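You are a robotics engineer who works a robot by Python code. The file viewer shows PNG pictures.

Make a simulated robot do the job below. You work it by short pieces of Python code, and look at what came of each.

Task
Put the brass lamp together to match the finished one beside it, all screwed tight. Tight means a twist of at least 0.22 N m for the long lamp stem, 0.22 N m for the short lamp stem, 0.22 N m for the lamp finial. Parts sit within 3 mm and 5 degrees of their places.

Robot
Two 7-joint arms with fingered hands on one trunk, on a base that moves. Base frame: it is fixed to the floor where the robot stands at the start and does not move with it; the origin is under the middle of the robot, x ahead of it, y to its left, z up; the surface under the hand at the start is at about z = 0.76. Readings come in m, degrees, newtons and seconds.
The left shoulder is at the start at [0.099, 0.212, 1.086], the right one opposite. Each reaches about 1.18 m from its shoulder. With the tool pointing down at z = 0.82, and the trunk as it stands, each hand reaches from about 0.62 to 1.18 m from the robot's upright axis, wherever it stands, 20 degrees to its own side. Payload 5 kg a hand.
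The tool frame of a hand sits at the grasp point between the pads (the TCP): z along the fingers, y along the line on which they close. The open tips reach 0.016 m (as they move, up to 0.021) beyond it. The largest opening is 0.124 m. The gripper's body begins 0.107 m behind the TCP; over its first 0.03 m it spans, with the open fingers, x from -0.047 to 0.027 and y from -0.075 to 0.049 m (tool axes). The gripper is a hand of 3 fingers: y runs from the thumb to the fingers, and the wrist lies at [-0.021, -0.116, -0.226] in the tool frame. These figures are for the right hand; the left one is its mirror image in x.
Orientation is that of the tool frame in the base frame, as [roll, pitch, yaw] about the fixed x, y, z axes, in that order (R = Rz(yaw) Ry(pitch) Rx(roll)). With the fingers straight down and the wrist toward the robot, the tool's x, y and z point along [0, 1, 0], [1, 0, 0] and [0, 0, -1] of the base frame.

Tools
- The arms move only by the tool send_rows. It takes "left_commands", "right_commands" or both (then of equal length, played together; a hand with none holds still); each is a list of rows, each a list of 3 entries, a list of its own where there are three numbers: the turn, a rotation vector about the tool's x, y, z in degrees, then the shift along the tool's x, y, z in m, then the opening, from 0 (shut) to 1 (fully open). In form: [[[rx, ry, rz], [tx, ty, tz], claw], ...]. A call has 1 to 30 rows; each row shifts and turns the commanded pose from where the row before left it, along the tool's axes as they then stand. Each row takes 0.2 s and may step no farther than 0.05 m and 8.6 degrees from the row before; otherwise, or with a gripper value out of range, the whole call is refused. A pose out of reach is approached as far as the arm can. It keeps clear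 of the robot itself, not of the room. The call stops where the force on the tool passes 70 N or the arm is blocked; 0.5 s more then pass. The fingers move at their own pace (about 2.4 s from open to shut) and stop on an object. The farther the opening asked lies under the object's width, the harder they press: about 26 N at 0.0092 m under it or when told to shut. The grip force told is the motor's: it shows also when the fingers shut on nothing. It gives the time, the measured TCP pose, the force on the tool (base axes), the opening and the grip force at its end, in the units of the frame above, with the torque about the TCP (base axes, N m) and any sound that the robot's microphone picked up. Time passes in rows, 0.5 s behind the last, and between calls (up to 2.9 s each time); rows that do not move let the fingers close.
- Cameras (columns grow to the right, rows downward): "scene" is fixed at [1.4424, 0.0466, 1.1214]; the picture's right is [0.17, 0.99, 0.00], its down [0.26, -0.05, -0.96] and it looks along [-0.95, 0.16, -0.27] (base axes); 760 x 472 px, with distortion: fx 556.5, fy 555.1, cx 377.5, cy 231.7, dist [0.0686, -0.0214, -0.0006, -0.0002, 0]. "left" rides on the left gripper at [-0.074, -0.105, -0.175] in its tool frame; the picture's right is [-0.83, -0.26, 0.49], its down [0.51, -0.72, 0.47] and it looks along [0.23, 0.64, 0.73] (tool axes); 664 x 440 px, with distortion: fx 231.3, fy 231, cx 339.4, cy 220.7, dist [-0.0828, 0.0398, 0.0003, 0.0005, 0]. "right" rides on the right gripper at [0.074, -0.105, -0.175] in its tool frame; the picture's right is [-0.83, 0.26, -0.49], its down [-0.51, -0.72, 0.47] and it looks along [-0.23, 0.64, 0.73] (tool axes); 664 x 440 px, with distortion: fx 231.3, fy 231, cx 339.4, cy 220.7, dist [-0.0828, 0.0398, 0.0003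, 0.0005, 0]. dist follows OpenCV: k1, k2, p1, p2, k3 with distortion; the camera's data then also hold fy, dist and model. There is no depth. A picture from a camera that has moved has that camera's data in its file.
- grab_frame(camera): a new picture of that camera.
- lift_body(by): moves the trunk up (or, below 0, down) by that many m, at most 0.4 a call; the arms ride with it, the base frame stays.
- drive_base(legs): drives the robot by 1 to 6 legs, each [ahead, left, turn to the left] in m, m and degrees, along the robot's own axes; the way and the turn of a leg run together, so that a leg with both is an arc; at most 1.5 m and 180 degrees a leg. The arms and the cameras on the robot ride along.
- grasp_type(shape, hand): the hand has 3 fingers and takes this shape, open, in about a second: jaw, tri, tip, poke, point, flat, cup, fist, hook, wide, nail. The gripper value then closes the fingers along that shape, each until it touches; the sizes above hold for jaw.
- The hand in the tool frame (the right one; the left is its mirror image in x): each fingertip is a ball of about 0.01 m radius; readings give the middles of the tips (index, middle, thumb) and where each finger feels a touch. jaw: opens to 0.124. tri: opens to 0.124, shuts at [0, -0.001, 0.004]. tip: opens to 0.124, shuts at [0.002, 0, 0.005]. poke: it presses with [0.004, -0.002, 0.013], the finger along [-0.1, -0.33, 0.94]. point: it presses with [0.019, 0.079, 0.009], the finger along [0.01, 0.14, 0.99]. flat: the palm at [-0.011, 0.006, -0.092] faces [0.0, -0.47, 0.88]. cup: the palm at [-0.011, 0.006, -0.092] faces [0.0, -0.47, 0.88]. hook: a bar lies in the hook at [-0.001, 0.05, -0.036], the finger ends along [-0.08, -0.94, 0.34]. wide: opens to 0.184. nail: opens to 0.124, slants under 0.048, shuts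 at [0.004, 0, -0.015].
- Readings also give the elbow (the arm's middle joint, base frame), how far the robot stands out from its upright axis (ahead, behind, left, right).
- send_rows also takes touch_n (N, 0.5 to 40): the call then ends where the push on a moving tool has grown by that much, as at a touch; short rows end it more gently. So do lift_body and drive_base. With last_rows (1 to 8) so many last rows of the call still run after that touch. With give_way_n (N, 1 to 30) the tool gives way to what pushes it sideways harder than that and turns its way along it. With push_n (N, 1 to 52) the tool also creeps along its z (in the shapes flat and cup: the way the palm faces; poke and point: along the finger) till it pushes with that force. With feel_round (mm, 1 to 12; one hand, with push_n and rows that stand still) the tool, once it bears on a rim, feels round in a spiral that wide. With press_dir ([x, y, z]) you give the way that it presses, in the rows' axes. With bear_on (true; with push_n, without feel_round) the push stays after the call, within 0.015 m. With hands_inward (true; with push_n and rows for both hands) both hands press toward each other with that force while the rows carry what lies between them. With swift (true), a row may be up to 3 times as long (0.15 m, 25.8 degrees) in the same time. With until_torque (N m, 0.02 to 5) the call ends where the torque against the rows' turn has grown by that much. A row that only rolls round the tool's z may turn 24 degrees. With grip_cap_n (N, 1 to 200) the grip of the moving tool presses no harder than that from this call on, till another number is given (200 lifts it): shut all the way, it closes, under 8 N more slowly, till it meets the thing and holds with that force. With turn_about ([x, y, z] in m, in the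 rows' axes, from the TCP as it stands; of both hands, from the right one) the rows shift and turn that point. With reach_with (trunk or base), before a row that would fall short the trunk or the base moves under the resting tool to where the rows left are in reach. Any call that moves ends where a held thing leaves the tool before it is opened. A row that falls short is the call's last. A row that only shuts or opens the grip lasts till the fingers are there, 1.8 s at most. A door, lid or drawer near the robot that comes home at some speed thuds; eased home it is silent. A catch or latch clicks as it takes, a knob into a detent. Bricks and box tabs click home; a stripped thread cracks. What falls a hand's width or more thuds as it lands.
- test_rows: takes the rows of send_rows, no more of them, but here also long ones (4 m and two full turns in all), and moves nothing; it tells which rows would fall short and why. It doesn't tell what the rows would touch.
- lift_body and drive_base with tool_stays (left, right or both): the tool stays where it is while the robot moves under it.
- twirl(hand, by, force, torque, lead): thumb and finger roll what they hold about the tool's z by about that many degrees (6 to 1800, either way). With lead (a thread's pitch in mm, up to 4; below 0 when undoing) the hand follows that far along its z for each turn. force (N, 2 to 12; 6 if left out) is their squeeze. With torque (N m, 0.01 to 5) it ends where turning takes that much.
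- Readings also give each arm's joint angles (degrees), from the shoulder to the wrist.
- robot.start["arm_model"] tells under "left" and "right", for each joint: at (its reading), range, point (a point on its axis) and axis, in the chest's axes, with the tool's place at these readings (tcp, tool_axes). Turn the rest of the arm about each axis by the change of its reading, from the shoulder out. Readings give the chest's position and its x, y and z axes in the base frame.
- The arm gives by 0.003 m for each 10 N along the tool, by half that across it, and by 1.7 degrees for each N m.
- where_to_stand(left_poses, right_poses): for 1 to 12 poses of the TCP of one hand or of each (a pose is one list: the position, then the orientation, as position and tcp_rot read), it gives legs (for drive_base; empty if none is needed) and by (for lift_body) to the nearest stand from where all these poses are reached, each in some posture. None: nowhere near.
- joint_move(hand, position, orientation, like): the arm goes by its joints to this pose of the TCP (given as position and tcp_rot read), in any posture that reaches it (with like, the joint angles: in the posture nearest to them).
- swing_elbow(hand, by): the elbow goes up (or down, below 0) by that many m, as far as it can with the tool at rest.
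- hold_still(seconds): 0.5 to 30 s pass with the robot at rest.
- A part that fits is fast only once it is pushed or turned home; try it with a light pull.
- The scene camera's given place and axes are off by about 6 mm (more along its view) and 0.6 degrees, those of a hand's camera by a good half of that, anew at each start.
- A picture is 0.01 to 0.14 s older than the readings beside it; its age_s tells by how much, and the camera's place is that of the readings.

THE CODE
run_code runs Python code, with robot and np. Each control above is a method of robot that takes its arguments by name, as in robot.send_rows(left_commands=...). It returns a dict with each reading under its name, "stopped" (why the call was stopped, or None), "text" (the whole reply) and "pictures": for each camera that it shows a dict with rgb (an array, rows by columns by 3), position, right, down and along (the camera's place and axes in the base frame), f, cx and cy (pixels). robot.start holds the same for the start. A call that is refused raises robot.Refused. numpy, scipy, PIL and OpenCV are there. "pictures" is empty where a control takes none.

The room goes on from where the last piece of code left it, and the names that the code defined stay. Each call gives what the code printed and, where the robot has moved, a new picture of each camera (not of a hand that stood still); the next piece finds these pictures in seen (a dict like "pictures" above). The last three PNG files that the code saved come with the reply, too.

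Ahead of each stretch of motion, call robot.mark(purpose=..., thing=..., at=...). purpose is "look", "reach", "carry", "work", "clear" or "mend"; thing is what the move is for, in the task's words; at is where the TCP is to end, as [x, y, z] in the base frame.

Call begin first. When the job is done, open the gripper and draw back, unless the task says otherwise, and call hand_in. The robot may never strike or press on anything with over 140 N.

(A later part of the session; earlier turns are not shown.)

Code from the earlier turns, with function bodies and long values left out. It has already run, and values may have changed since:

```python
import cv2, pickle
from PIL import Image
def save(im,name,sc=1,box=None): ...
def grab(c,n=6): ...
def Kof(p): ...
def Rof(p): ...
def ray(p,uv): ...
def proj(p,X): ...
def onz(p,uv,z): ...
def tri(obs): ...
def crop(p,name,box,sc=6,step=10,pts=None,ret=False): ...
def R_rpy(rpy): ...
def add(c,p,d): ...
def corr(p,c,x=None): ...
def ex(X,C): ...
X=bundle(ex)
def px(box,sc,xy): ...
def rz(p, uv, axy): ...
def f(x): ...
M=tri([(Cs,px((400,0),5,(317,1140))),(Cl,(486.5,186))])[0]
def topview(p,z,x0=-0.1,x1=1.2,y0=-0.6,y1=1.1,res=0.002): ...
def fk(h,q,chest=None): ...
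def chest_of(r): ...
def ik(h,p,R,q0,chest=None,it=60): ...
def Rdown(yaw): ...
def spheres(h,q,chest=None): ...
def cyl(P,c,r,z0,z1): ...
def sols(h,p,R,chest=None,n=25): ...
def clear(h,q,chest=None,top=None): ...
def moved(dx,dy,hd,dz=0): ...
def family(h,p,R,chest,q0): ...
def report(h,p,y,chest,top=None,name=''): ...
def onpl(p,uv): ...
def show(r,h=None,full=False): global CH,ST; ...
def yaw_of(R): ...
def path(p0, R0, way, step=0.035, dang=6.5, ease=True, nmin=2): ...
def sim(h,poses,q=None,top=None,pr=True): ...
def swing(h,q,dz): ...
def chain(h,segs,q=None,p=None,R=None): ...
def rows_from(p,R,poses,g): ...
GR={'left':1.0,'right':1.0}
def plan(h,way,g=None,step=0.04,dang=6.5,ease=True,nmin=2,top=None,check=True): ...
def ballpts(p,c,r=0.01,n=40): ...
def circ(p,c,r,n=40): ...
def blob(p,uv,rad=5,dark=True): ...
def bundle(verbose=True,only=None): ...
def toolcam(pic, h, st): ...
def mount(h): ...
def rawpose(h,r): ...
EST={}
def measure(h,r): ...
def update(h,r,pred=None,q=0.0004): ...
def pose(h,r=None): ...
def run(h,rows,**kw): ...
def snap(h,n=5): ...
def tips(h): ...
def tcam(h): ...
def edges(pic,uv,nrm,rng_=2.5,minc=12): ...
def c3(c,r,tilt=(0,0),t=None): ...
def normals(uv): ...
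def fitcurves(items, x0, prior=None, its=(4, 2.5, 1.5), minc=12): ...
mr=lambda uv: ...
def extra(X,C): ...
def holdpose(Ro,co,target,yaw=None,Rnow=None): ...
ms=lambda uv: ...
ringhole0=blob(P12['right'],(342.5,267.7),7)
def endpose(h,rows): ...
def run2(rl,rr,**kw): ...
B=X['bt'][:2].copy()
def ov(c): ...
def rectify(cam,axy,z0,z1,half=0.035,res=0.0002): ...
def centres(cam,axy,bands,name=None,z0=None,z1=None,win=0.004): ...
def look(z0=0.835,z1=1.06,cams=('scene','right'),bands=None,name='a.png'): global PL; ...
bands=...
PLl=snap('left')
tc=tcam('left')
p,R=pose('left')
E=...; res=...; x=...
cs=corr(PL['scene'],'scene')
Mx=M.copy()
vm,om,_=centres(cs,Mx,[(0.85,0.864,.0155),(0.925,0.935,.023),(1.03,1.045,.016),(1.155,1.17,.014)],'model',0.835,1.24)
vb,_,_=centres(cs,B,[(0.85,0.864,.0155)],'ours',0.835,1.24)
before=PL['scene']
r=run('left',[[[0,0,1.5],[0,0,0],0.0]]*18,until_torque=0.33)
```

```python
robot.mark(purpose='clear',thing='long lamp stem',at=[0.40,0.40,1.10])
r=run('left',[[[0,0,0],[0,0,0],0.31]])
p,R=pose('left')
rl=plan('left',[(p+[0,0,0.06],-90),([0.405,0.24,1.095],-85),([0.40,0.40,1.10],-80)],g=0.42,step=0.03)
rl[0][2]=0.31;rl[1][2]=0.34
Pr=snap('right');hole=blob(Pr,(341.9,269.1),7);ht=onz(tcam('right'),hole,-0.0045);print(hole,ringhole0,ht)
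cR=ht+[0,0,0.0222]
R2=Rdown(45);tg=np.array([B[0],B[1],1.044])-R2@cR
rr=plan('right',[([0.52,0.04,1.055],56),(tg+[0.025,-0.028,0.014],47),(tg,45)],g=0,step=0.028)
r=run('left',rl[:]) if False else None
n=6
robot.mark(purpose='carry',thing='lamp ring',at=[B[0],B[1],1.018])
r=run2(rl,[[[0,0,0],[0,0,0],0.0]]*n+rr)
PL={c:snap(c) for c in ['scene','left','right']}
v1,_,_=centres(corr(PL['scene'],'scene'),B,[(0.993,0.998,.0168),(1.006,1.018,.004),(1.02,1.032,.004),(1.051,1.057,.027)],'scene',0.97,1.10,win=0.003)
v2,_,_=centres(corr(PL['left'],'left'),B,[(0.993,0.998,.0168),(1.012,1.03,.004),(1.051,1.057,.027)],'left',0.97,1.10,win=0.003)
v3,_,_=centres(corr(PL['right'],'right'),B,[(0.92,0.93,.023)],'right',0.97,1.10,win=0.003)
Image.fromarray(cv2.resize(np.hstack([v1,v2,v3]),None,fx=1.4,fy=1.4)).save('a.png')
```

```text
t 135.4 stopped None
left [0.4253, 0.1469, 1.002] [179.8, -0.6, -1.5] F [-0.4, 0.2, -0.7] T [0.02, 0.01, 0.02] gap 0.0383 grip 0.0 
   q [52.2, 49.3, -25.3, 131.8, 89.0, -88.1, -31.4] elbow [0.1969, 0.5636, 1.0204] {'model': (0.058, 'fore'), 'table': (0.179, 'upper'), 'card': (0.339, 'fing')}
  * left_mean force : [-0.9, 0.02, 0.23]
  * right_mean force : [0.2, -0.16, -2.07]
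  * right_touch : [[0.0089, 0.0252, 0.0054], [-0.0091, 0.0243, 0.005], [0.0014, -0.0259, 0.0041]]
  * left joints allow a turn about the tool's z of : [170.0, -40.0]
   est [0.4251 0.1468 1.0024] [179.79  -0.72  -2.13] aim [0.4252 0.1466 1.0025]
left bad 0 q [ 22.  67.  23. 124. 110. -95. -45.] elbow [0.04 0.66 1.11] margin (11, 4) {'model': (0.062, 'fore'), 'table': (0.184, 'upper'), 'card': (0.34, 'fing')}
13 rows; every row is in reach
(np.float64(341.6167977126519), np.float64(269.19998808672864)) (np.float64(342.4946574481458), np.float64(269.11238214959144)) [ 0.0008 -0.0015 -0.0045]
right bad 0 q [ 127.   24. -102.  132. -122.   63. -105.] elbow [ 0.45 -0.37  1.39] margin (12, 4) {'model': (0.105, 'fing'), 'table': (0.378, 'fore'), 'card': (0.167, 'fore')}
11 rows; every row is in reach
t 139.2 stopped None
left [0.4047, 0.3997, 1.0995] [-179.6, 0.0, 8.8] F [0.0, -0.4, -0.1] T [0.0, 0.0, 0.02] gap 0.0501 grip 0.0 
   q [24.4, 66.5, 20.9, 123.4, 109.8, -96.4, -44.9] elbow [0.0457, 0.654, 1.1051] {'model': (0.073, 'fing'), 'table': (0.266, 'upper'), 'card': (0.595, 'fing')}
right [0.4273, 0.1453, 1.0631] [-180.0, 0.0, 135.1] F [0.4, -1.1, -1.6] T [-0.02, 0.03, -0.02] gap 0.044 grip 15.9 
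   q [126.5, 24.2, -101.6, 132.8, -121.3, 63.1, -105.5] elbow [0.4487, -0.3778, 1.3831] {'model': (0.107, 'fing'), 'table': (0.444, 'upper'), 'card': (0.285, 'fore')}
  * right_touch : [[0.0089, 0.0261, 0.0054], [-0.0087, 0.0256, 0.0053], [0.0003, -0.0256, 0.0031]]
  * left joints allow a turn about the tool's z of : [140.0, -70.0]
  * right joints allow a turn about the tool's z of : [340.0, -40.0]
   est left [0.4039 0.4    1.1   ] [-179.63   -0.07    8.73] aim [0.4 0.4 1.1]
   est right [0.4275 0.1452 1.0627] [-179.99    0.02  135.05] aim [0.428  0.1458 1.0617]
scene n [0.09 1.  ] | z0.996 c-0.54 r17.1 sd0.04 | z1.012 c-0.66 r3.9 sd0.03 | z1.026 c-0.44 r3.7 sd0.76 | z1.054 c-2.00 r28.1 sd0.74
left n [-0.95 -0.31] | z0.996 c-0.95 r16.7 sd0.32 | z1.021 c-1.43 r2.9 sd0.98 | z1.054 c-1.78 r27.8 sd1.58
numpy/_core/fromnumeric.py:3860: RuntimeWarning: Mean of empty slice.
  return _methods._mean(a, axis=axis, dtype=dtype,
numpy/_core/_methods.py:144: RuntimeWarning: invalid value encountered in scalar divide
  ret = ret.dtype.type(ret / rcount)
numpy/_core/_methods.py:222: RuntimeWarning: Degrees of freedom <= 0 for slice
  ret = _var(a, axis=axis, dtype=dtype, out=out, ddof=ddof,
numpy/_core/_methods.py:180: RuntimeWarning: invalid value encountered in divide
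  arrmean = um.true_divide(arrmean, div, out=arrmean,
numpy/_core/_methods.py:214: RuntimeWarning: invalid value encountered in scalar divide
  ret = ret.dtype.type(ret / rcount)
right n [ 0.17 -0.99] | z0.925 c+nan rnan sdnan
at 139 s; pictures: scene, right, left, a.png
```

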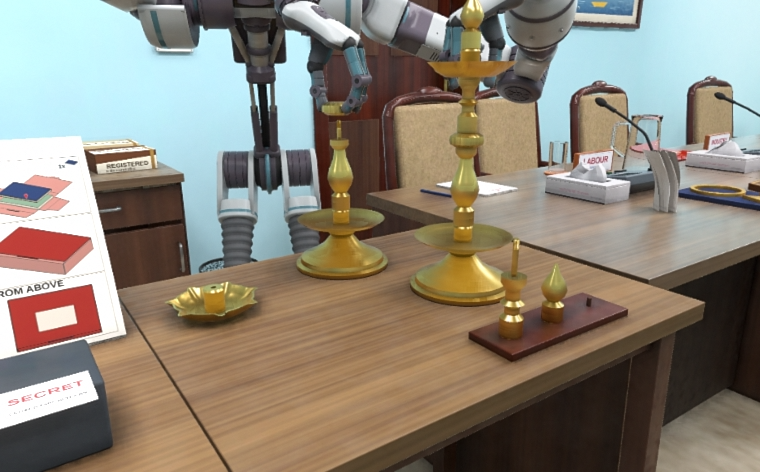

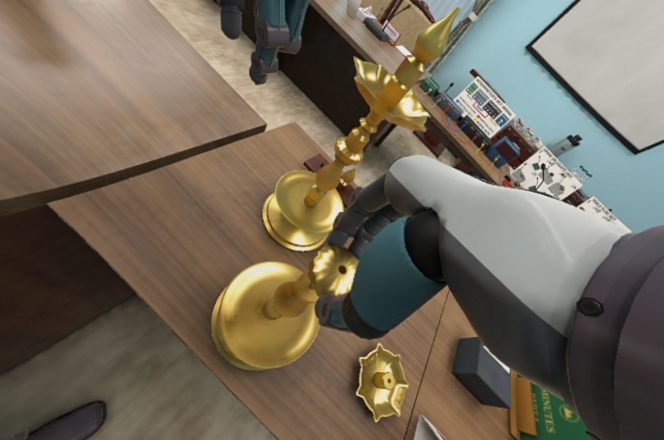

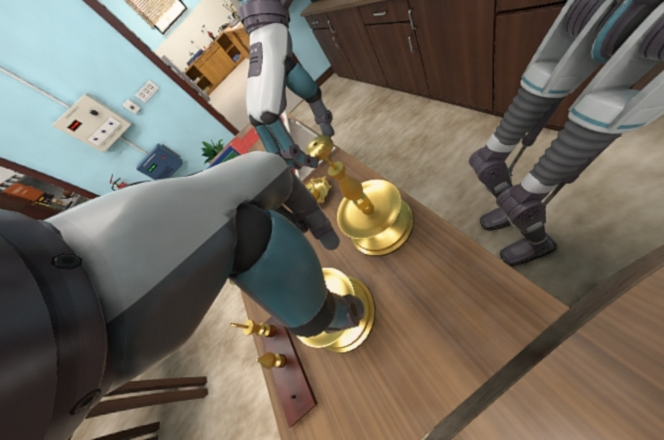

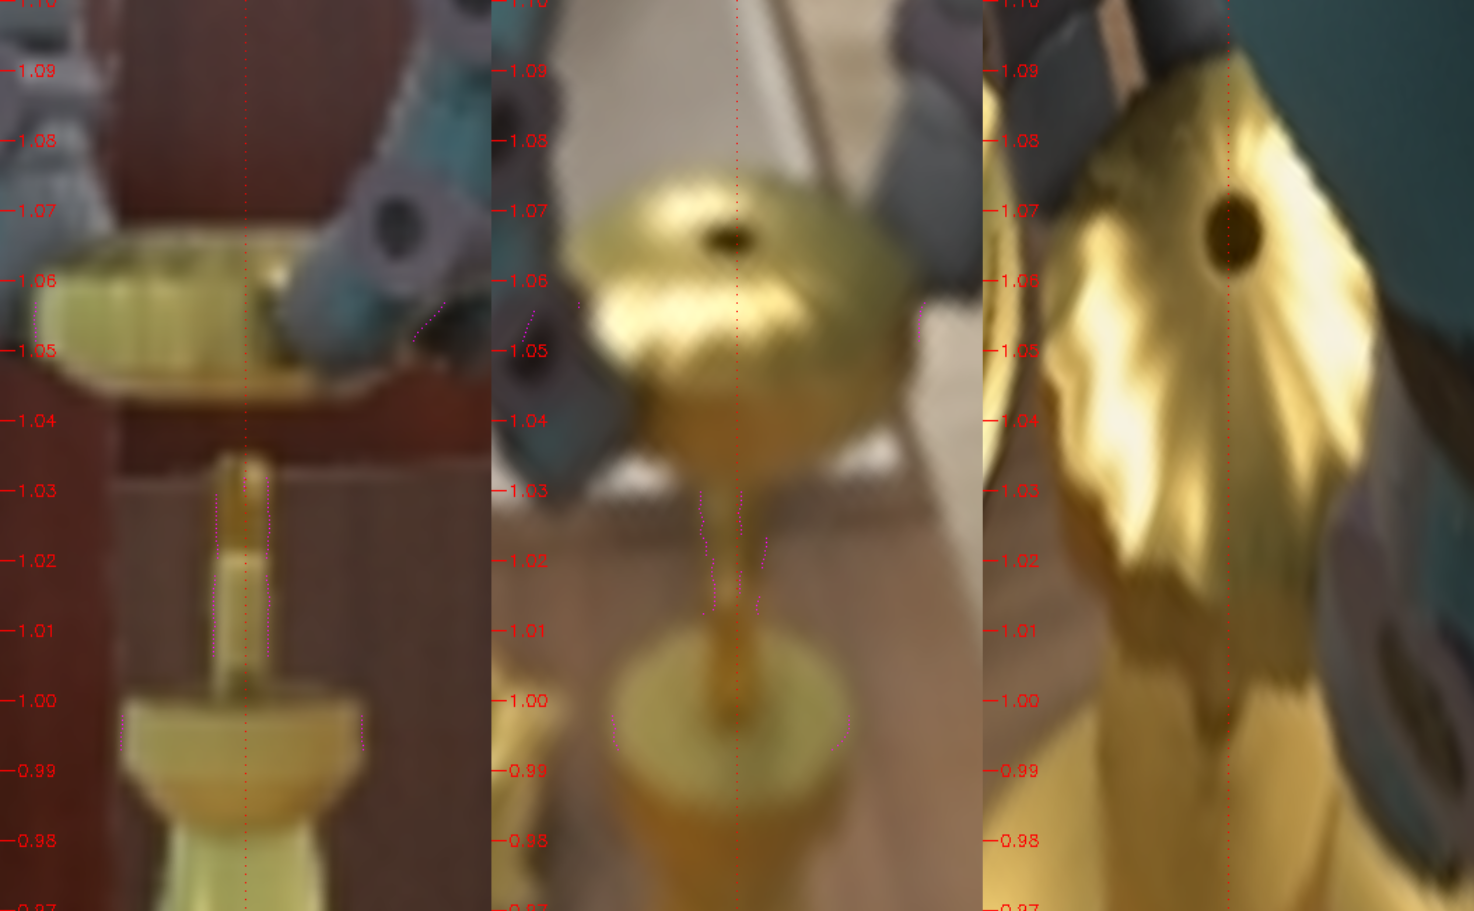

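```python
import warnings;warnings.filterwarnings('ignore')
p,R=pose('right');p2=p+[-0.0012,0.0024,0]
ps=[(p2+[0,0,-dz],R) for dz in (0.001,0.004,0.007,0.009,0.011,0.014,0.02,0.028,0.036,0.041,0.044,0.046,0.048)]
r=run('right',rows_from(p,R,ps,0),touch_n=4)
def look3(bands,z0,z1,sc=1.4,win=0.003):
    global PL
    PL={c:snap(c) for c in ['scene','left','right']}
    vs=[centres(corr(PL[c],c),B,bands.get(c,[]),c,z0,z1,win=win)[0] for c in ['scene','left','right']]
    Image.fromarray(cv2.resize(np.hstack(vs),None,fx=sc,fy=sc)).save('a.png')
look3({'scene':[(0.993,0.998,.0168)],'left':[(0.993,0.998,.0168)]},0.97,1.10)
```

```text
t 142.7 stopped stopped in row 13 (right hand): the force on the tool changed by as much as was asked; the commanded pose now lies on the row's line, as far along as the tool got
right [0.4269, 0.1468, 1.0163] [179.9, -0.1, 135.1] F [-0.5, -0.6, -2.2] T [0.05, -0.03, 0.0] gap 0.0457 grip 15.5 
   q [122.9, 23.2, -104.7, 132.4, -127.6, 62.8, -103.4] elbow [0.459, -0.3673, 1.3509] {'model': (0.114, 'fing'), 'table': (0.404, 'fore'), 'card': (0.25, 'fore')}
  * right_touch : [[0.0089, 0.0251, 0.0048], [-0.0086, 0.0246, 0.004], [0.0008, -0.0265, 0.0026]]
  * right joints allow a turn about the tool's z of : [350.0, -40.0]
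  * stopped in row 13 (right hand) : the force on the tool changed by as much as was asked; the commanded pose now lies on the row's line, as far along as the tool got
   est [0.4272 0.1471 1.0175] [-179.99   -0.03  135.11] aim [0.4263 0.1476 1.0147]
scene n [0.09 1.  ] | z0.996 c-0.49 r17.3 sd0.06
left n [-0.95 -0.31] | z0.996 c+2.63 r17.2 sd2.63
right n [ 0.15 -0.99]
at 143 s; pictures: scene, right, a.png
```

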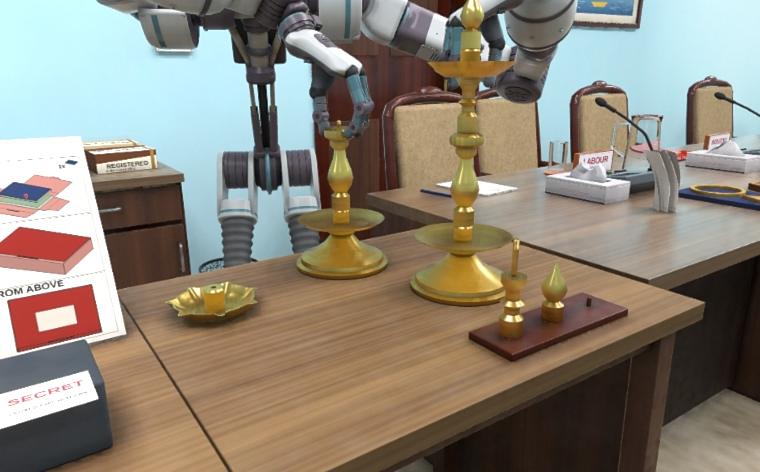

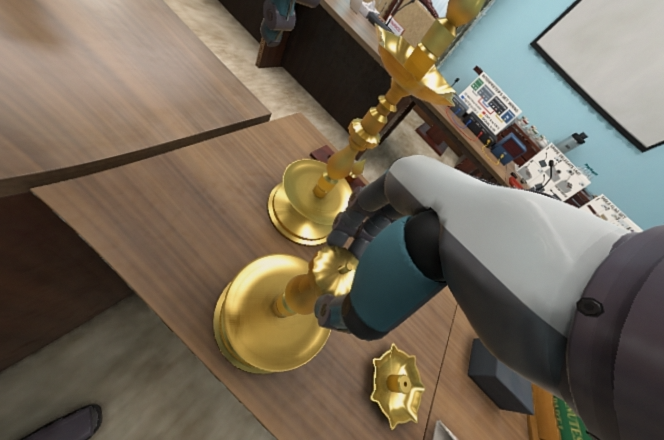

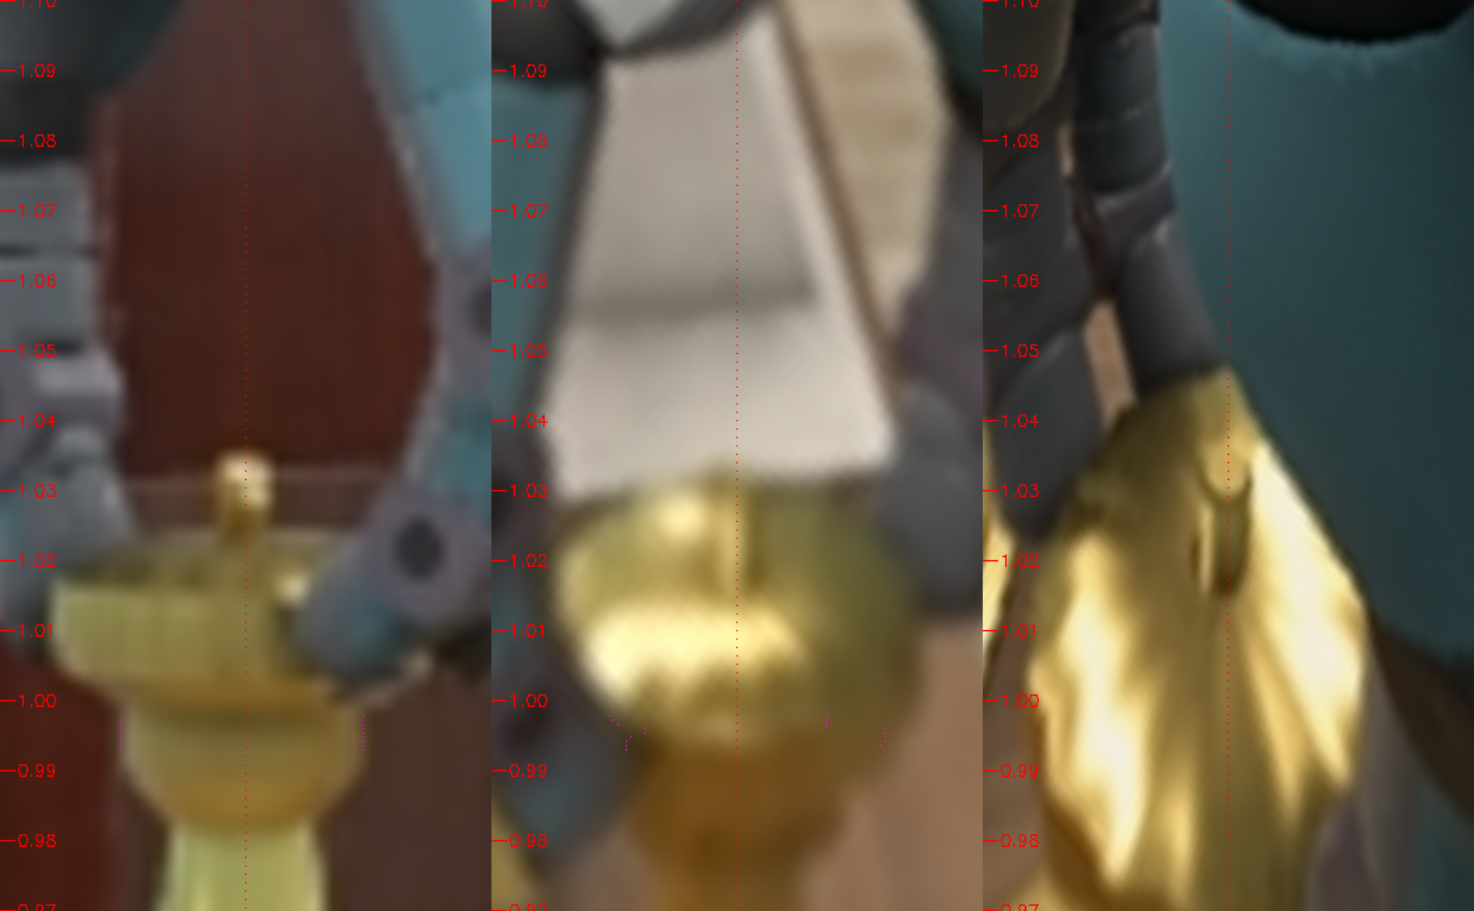

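```python
robot.mark(purpose='clear',thing='lamp ring',at=[0.47,0.12,1.07])
r=run('right',[[[0,0,0],[0,0,0],0.53]])
p,R=pose('right')
rows=plan('right',[(p+[0,0,0.04],45),([0.48,0.125,1.075],45),([0.58,0.10,1.06],45)],g=0.75,step=0.035)
rows[0][2]=0.55;rows[1][2]=0.6
r=run('right',rows)
robot.mark(purpose='reach',thing='short lamp stem',at=[0.790,0.3375,0.858])
r=robot.grasp_type(shape='tip',hand='right');show(r,'right');print(r['right_fingertips']);update('right',r,pose('right'));GR['right']=1
SS=X['ss'][:2]
for yaw in (46,50):
    R2=Rdown(yaw);pre=np.r_[SS,0.895]-R2[:,0]*0.04
    print(yaw,pre)
    rows=plan('right',[([0.72,0.15,0.98],yaw-2),(pre+[0.0,-0.05,0.015],yaw),(pre,yaw)],g=0.44,step=0.035)
    plan('right',[([0.72,0.15,0.98],yaw-2),(pre+[0.0,-0.05,0.015],yaw),(pre,yaw),(np.r_[SS,0.86],yaw),(np.r_[SS,0.885],yaw)],g=0.44,step=0.035)
```

```text
t 144.1 stopped None
right [0.4268, 0.1468, 1.0163] [-180.0, -0.1, 135.1] F [-0.2, -0.4, -0.4] T [0.01, 0.02, 0.01] gap 0.0649 grip 0.1 
   q [122.9, 23.2, -104.7, 132.4, -127.6, 62.8, -103.5] elbow [0.459, -0.3673, 1.3509] {'model': (0.114, 'fing'), 'table': (0.404, 'fore'), 'card': (0.25, 'fore')}
  * left_mean force : [-0.06, 0.03, 0.0]
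  * right_mean force : [0.22, -0.49, -0.16]
  * right joints allow a turn about the tool's z of : [350.0, -40.0]
   est [0.4271 0.1471 1.0175] [-179.97   -0.01  135.13] aim [0.4272 0.1471 1.0175]
right bad 0 q [ 126.   30. -104.  116. -112.   52. -128.] elbow [ 0.43 -0.42  1.37] margin (11, 4) {'model': (0.098, 'fing'), 'table': (0.421, 'fore'), 'card': (0.249, 'fore')}
8 rows; every row is in reach
t 146.2 stopped None
right [0.5797, 0.1024, 1.0614] [-180.0, -0.1, 135.1] F [0.8, 0.5, 0.3] T [-0.02, 0.01, 0.0] gap 0.0919 grip 0.0 
   q [125.5, 30.2, -103.7, 116.3, -112.0, 52.1, -128.6] elbow [0.4345, -0.4245, 1.3706] {'model': (0.113, 'fing'), 'table': (0.444, 'upper'), 'card': (0.249, 'fore')}
  * right joints allow a turn about the tool's z of : [340.0, -20.0]
   est [0.5801 0.1033 1.0611] [-179.95   -0.03  135.19] aim [0.58 0.1  1.06]
t 147.1 stopped None
right [0.5796, 0.1025, 1.0616] [-180.0, -0.1, 135.1] F [0.2, -0.4, -0.6] T [0.0, 0.01, 0.01] gap 0.1243 grip 0.1 
   q [125.5, 30.2, -103.7, 116.4, -112.2, 52.2, -128.4] elbow [0.4326, -0.4248, 1.3691] {'model': (0.113, 'fing'), 'table': (0.444, 'upper'), 'card': (0.249, 'fore')}
[[0.0012, 0.0705, 0.0034], [-0.0132, -0.005, -0.0549], [-0.0002, -0.0724, 0.0022]]
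46 [0.8185 0.3096 0.895 ]
right bad 0 q [ 106.   -7. -103.   48.  -95.   40. -166.] elbow [ 0.48 -0.12  1.22] margin (6, 7) {'model': (0.045, 'cam'), 'table': (0.281, 'fore'), 'card': (0.165, 'fore')}
13 rows; every row is in reach
right bad 0 q [ 107.   -8. -105.   51.  -99.   40. -159.] elbow [ 0.48 -0.11  1.22] margin (6, 7) {'model': (0.029, 'cam'), 'table': (0.247, 'fore'), 'card': (0.165, 'fore')}
16 rows; every row is in reach
50 [0.8204 0.3117 0.895 ]
right bad 4 q [ 108.   -7. -106.   48.  -90.   38. -171.] elbow [ 0.48 -0.12  1.23] margin (1, 7) {'model': (0.047, 'cam'), 'table': (0.28, 'fore'), 'card': (0.163, 'fore')}
14 rows; right hand would fall short: row 13, 14 (row 13: joint 7 at its end (1 is at the shoulder); short by 0.009 m and 0.0 degrees; another posture of the arm reaches the last pose; with reach_with the robot looks for a place from which the rows are in reach)
right bad 3 q [ 108.   -9. -107.   50.  -91.   38. -167.] elbow [ 0.48 -0.11  1.23] margin (1, 7) {'model': (0.031, 'cam'), 'table': (0.247, 'fore'), 'card': (0.162, 'fore')}
16 rows; right hand would fall short: row 12 (row 12: joint 7 at its end (1 is at the shoulder); short by 0.005 m and 0.0 degrees; another posture of the arm reaches the last pose; with reach_with the robot looks for a place from which the rows are in reach)
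at 147 s; pictures: scene, right
```

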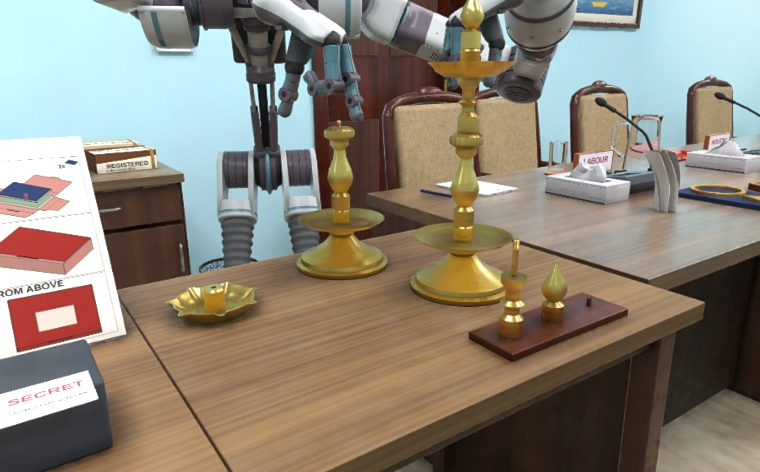

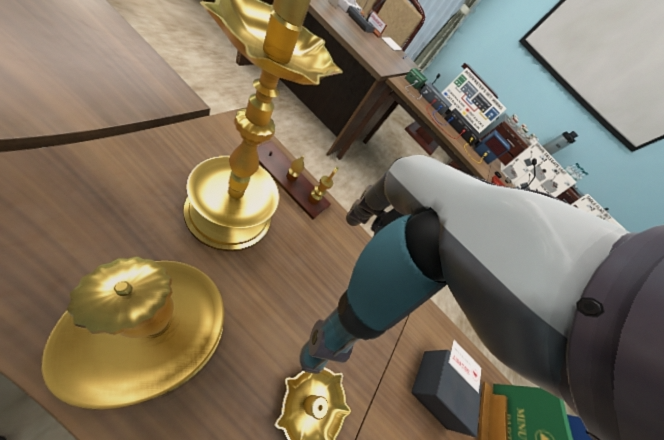

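```python
yaw=47;R2=Rdown(yaw);pre=np.r_[SS,0.89]-R2[:,0]*0.035
rows=plan('right',[([0.72,0.15,0.98],yaw-2),(pre+[0.0,-0.05,0.015],yaw),(pre,yaw)],g=0.44,step=0.035)
r=run('right',rows);print(r['right_fingertips'])
P20={c:snap(c) for c in ['scene','right']}
cs=corr(P20['scene'],'scene');cr=corr(P20['right'],'right')
crop(cr,'a.png',(260,190,400,330),8,pts=np.vstack([circ(cr,X['st'],.004,12),circ(cr,X['ss'],.0168,30)]))
crop(cs,'b.png',(390,30,580,350),4)
```

```text
right bad 0 q [ 106.   -7. -103.   48.  -95.   40. -168.] elbow [ 0.48 -0.12  1.22] margin (4, 7) {'model': (0.046, 'cam'), 'table': (0.276, 'fore'), 'card': (0.163, 'fore')}
14 rows; every row is in reach
t 150.5 stopped None
right [0.8173, 0.3112, 0.8892] [179.9, -0.1, 136.9] F [-0.7, -0.1, 0.5] T [0.01, -0.02, 0.0] gap 0.0548 grip 0.1 
   q [103.1, -6.4, -96.1, 47.6, -101.1, 42.9, -168.5] elbow [0.4753, -0.1264, 1.1951] {'model': (0.049, 'cam'), 'table': (0.275, 'fore'), 'card': (0.159, 'upper')}
  * right joints allow a turn about the tool's z of : [70.0, 0.0]
   est [0.8175 0.3113 0.8887] [179.82  -0.06 136.93] aim [0.8153 0.3135 0.89  ]
[[0.0, 0.0368, 0.0048], [-0.0121, -0.0048, -0.0576], [-0.0001, -0.0396, 0.0025]]
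at 151 s; pictures: scene, right, a.png, b.png
```

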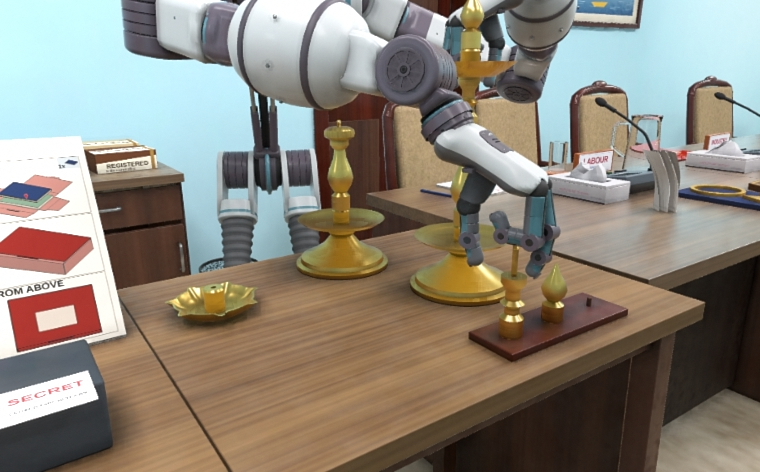

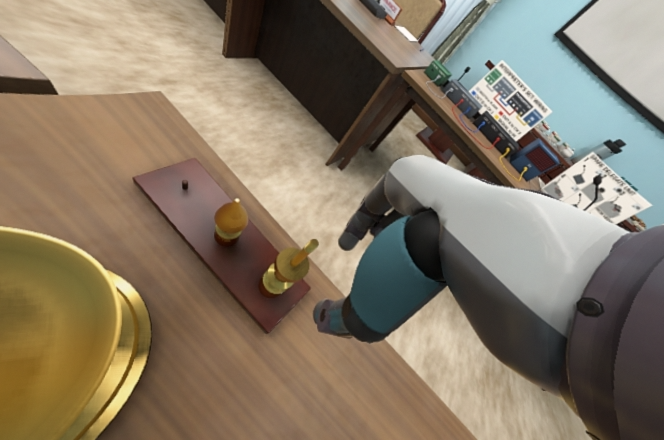

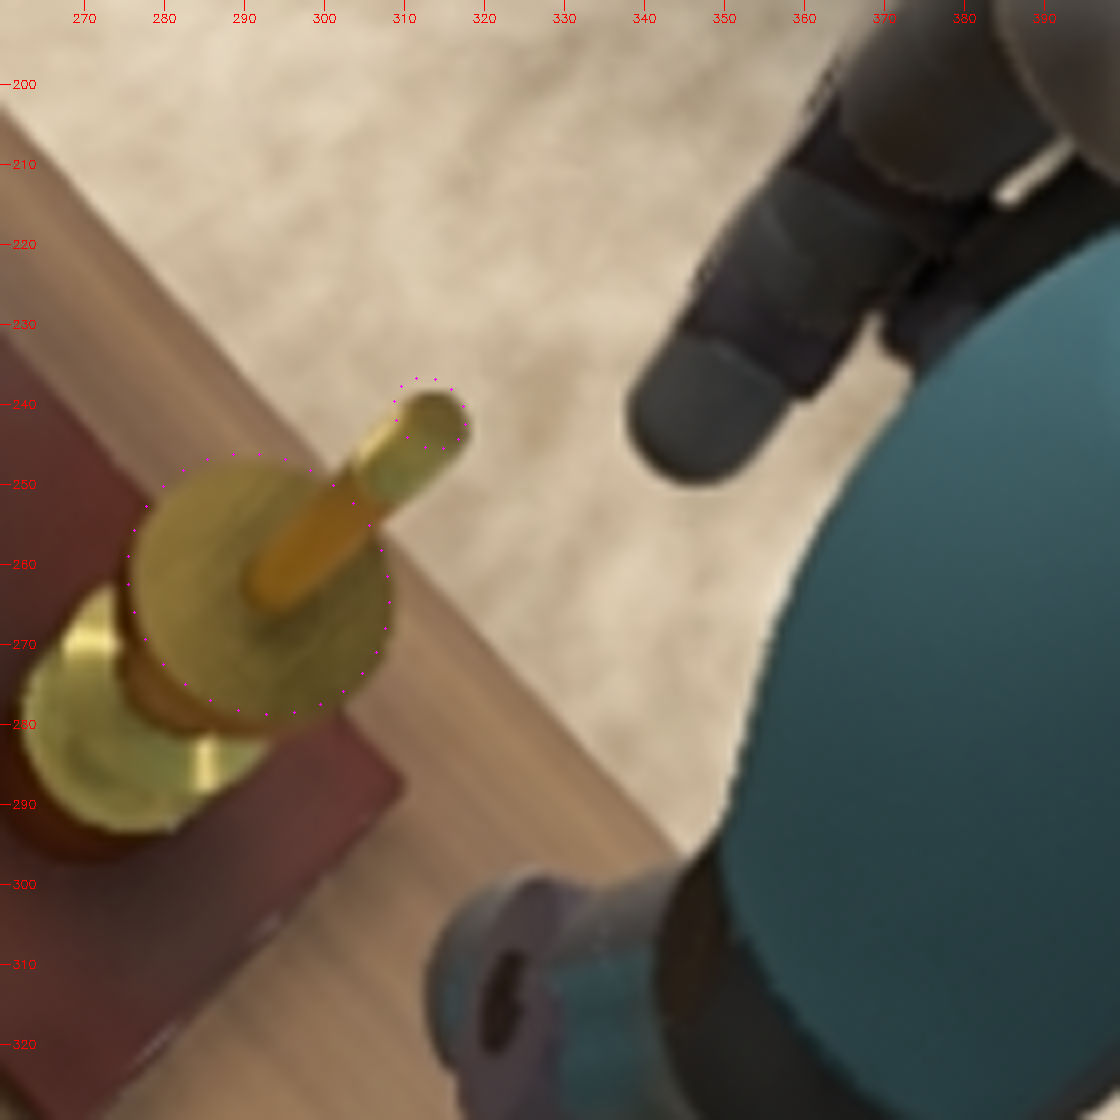

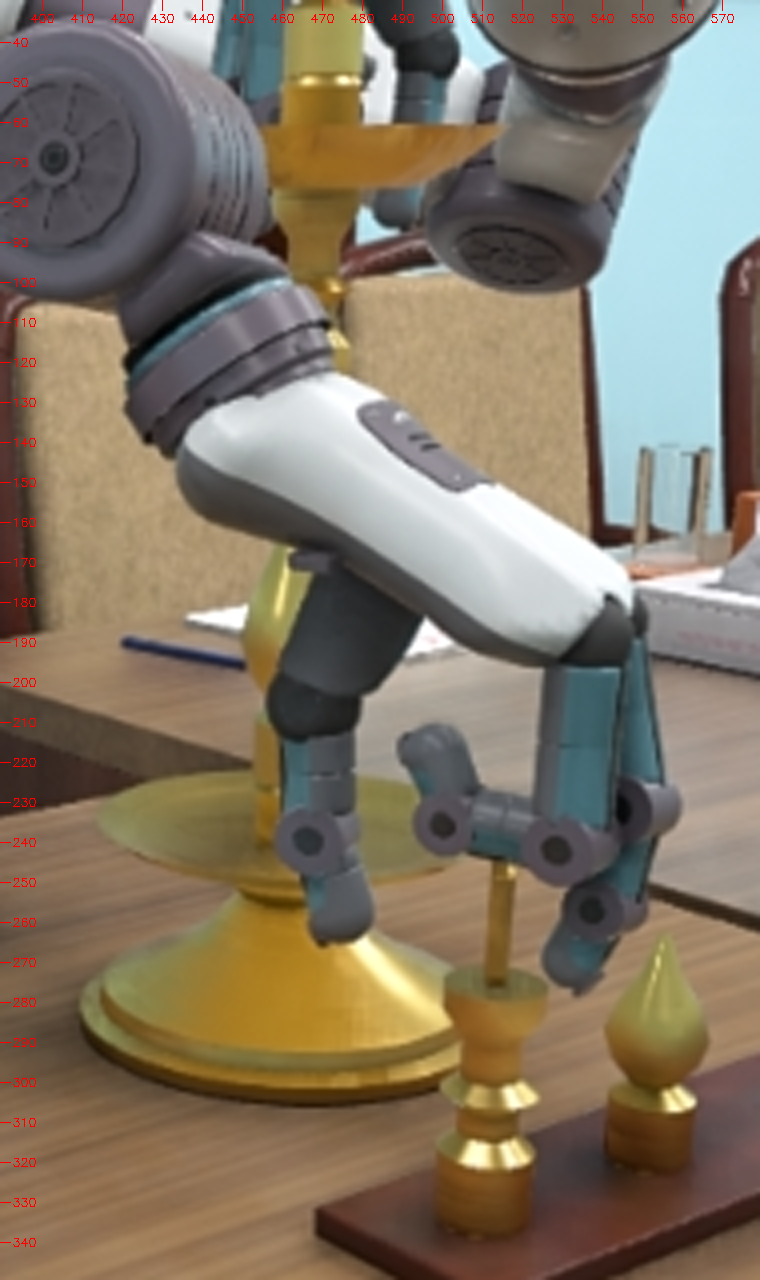

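```python
x,sd,res,E=fitcurves([(cr,lambda x:c3([x[0],x[1],X['ss'][2]],0.0167),lambda uv:~((uv[:,0]>298)&(uv[:,1]<258))&(uv[:,1]<274))],list(X['ss'][:2]),minc=6);print(x,res,len(E[0]),onz(cr,px((260,190),8,(436,424)),X['st'][2]))
SS2=x[:2]
p,R=pose('right');R2=Rdown(47)
tg=np.r_[SS2,0.8578]-R2@[0.002,-0.0012,0]
off=lambda dx,dz:tg-R2[:,0]*dx+[0,0,dz]
ps=[(off(dx,dz),R2) for dx,dz in((0.032,0.024),(0.024,0.013),(0.014,0.005),(0.006,0.001),(0.002,0),(0,0))]
sim('right',ps)
r=run('right',rows_from(p,R,ps,0.42),touch_n=4);print(r['right_fingertips'])
P21={c:snap(c,3) for c in ['scene','right']}
cs=corr(P21['scene'],'scene');cr=corr(P21['right'],'right')
x,sd,res,E=fitcurves([(cr,lambda x:c3([x[0],x[1],X['ss'][2]],0.0167),lambda uv:(uv[:,0]<348)&(uv[:,1]<286))],list(SS2),minc=6);p,R=pose('right');print(x,res,len(E[0]),R.T@(np.r_[x[:2],X['ss'][2]]-p))
crop(cr,'a.png',(280,210,400,340),8,pts=np.vstack([E[0],ballpts(cr,tips('right')[0])]))
crop(cs,'b.png',(460,210,570,345),8)
```

```text
[0.7899 0.3364] 0.15954240234604247 43 [0.79   0.3362 0.908 ]
right bad 0 q [ 101.   -8.  -98.   48. -104.   41. -164.] elbow [ 0.47 -0.11  1.18] margin (4, 7) {'model': (0.042, 'cam'), 'table': (0.243, 'fore'), 'card': (0.156, 'upper')}
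t 153.1 stopped None
right [0.7917, 0.3346, 0.8578] [-179.8, 0.2, 136.9] F [0.3, 0.8, -0.2] T [-0.01, 0.0, -0.01] gap 0.0518 grip 0.1 
   q [101.6, -8.1, -98.5, 48.5, -104.5, 41.6, -163.6] elbow [0.4696, -0.1086, 1.1806] {'model': (0.042, 'cam'), 'table': (0.245, 'fore'), 'card': (0.159, 'upper')}
  * right joints allow a turn about the tool's z of : [70.0, 0.0]
   est [0.792  0.3356 0.8578] [-179.89    0.15  136.96] aim [0.7922 0.3359 0.8578]
[[-0.0001, 0.0368, 0.005], [-0.0135, -0.0038, -0.0564], [0.0001, -0.0364, 0.0028]]
[0.7902 0.3376] 0.11512824383061418 42 [0.0026 0.0002 0.0005]
at 153 s; pictures: scene, right, a.png, b.png
```

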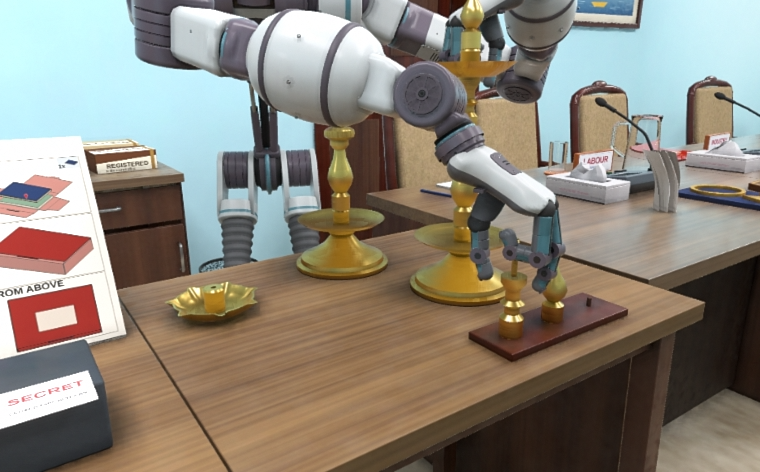

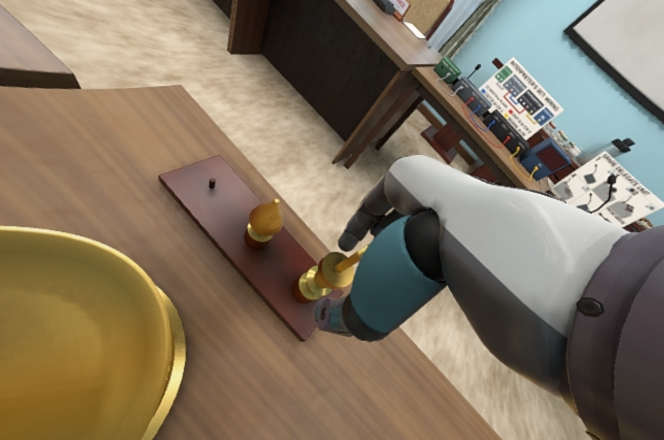

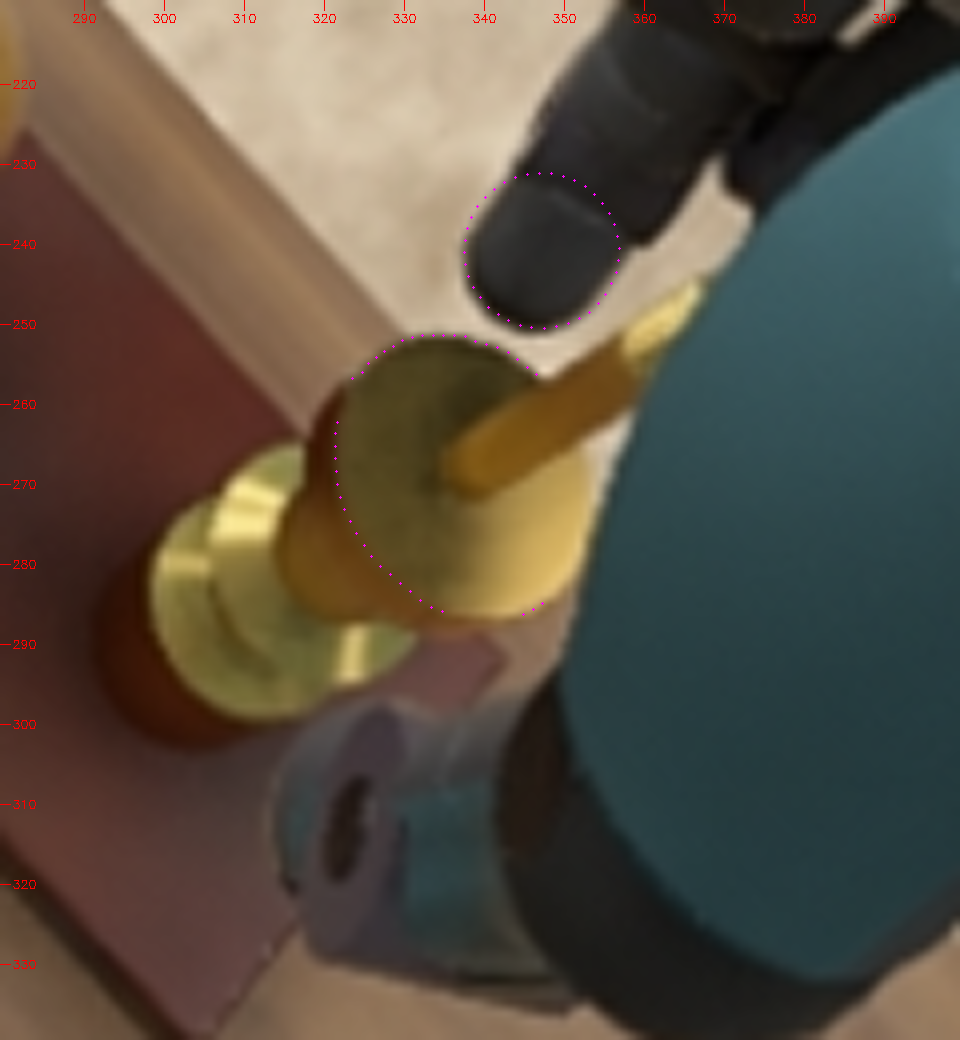

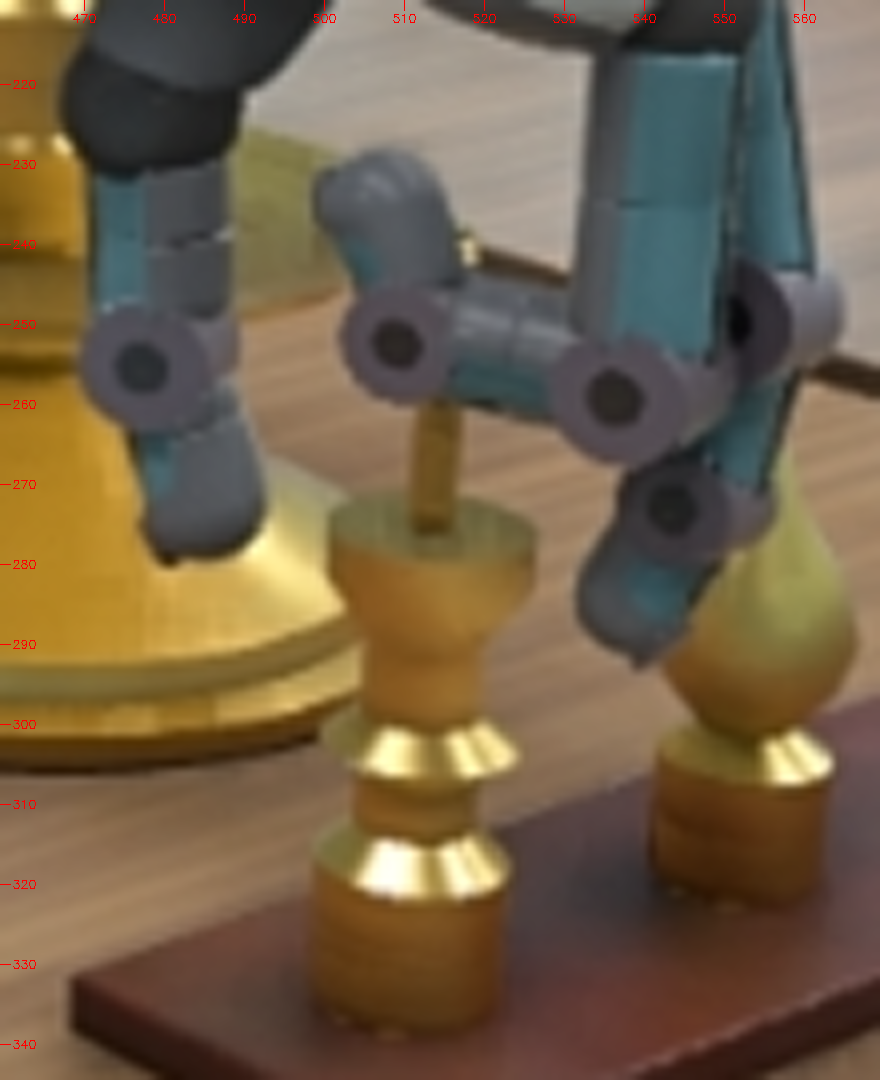

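```python
r=run('right',[[[0,0,0],[0.001,0.0002,0.0004],0.36],[[0,0,0],[0,0,0],0.0]],grip_cap_n=18);print(r['right_fingertips'])
P22={c:snap(c,3) for c in ['right']}
t=r.get('right_touch')
if t and t[0] and t[2] and r['right_gripper_force']>8:
    robot.mark(purpose='carry',thing='short lamp stem',at=[B[0],B[1],1.112])
    p,R=pose('right')
    ps=[(p+[0,0,dz],R) for dz in (0.003,0.009,0.017,0.024,0.028)]
    r=run('right',rows_from(p,R,ps,0));print(r['right_fingertips'])
P23={c:snap(c,3) for c in ['scene','right']}
Image.fromarray(np.hstack([crop(P22['right'],'',(280,220,380,330),7,ret=True),crop(P23['right'],'',(280,220,380,330),7,ret=True)])).save('a.png')
crop(P23['scene'],'b.png',(460,200,570,345),7)
```

```text
t 155.3 stopped None
right [0.792, 0.3349, 0.858] [-179.8, 0.2, 136.9] F [0.6, 0.1, 0.3] T [0.01, -0.02, -0.04] gap 0.0306 grip 17.4 
   q [101.6, -8.1, -98.5, 48.7, -104.6, 41.5, -163.3] elbow [0.4699, -0.11, 1.1855] {'model': (0.041, 'cam'), 'table': (0.245, 'fore'), 'card': (0.159, 'upper')}
  * right_touch : [[0.0009, 0.0181, 0.0051], None, [0.0011, -0.0146, 0.0031]]
  * right joints allow a turn about the tool's z of : [70.0, 0.0]
   est [0.7915 0.3362 0.8576] [-179.86    0.18  136.95] aim [0.7914 0.3365 0.8574]
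[[0.0015, 0.0249, 0.0046], [-0.0121, -0.0046, -0.064], [-0.0006, -0.0229, 0.0028]]
t 156.7 stopped None
right [0.7909, 0.3331, 0.8839] [-179.8, 0.2, 136.9] F [-0.5, -0.4, -2.4] T [0.01, -0.05, -0.02] gap 0.0301 grip 17.8 
   q [103.5, -7.2, -97.9, 51.0, -104.3, 43.2, -162.2] elbow [0.4751, -0.1133, 1.1981] {'model': (0.03, 'cam'), 'table': (0.271, 'fore'), 'card': (0.165, 'upper')}
  * right_touch : [[0.0015, 0.0184, 0.0054], None, [0.0009, -0.015, 0.003]]
  * right joints allow a turn about the tool's z of : [70.0, 0.0]
   est [0.791  0.3355 0.8852] [-179.83    0.19  136.92] aim [0.7915 0.3362 0.8856]
[[0.0015, 0.0249, 0.0046], [-0.012, -0.0029, -0.0707], [-0.0006, -0.0229, 0.0028]]
at 157 s; pictures: scene, right, a.png, b.png
```

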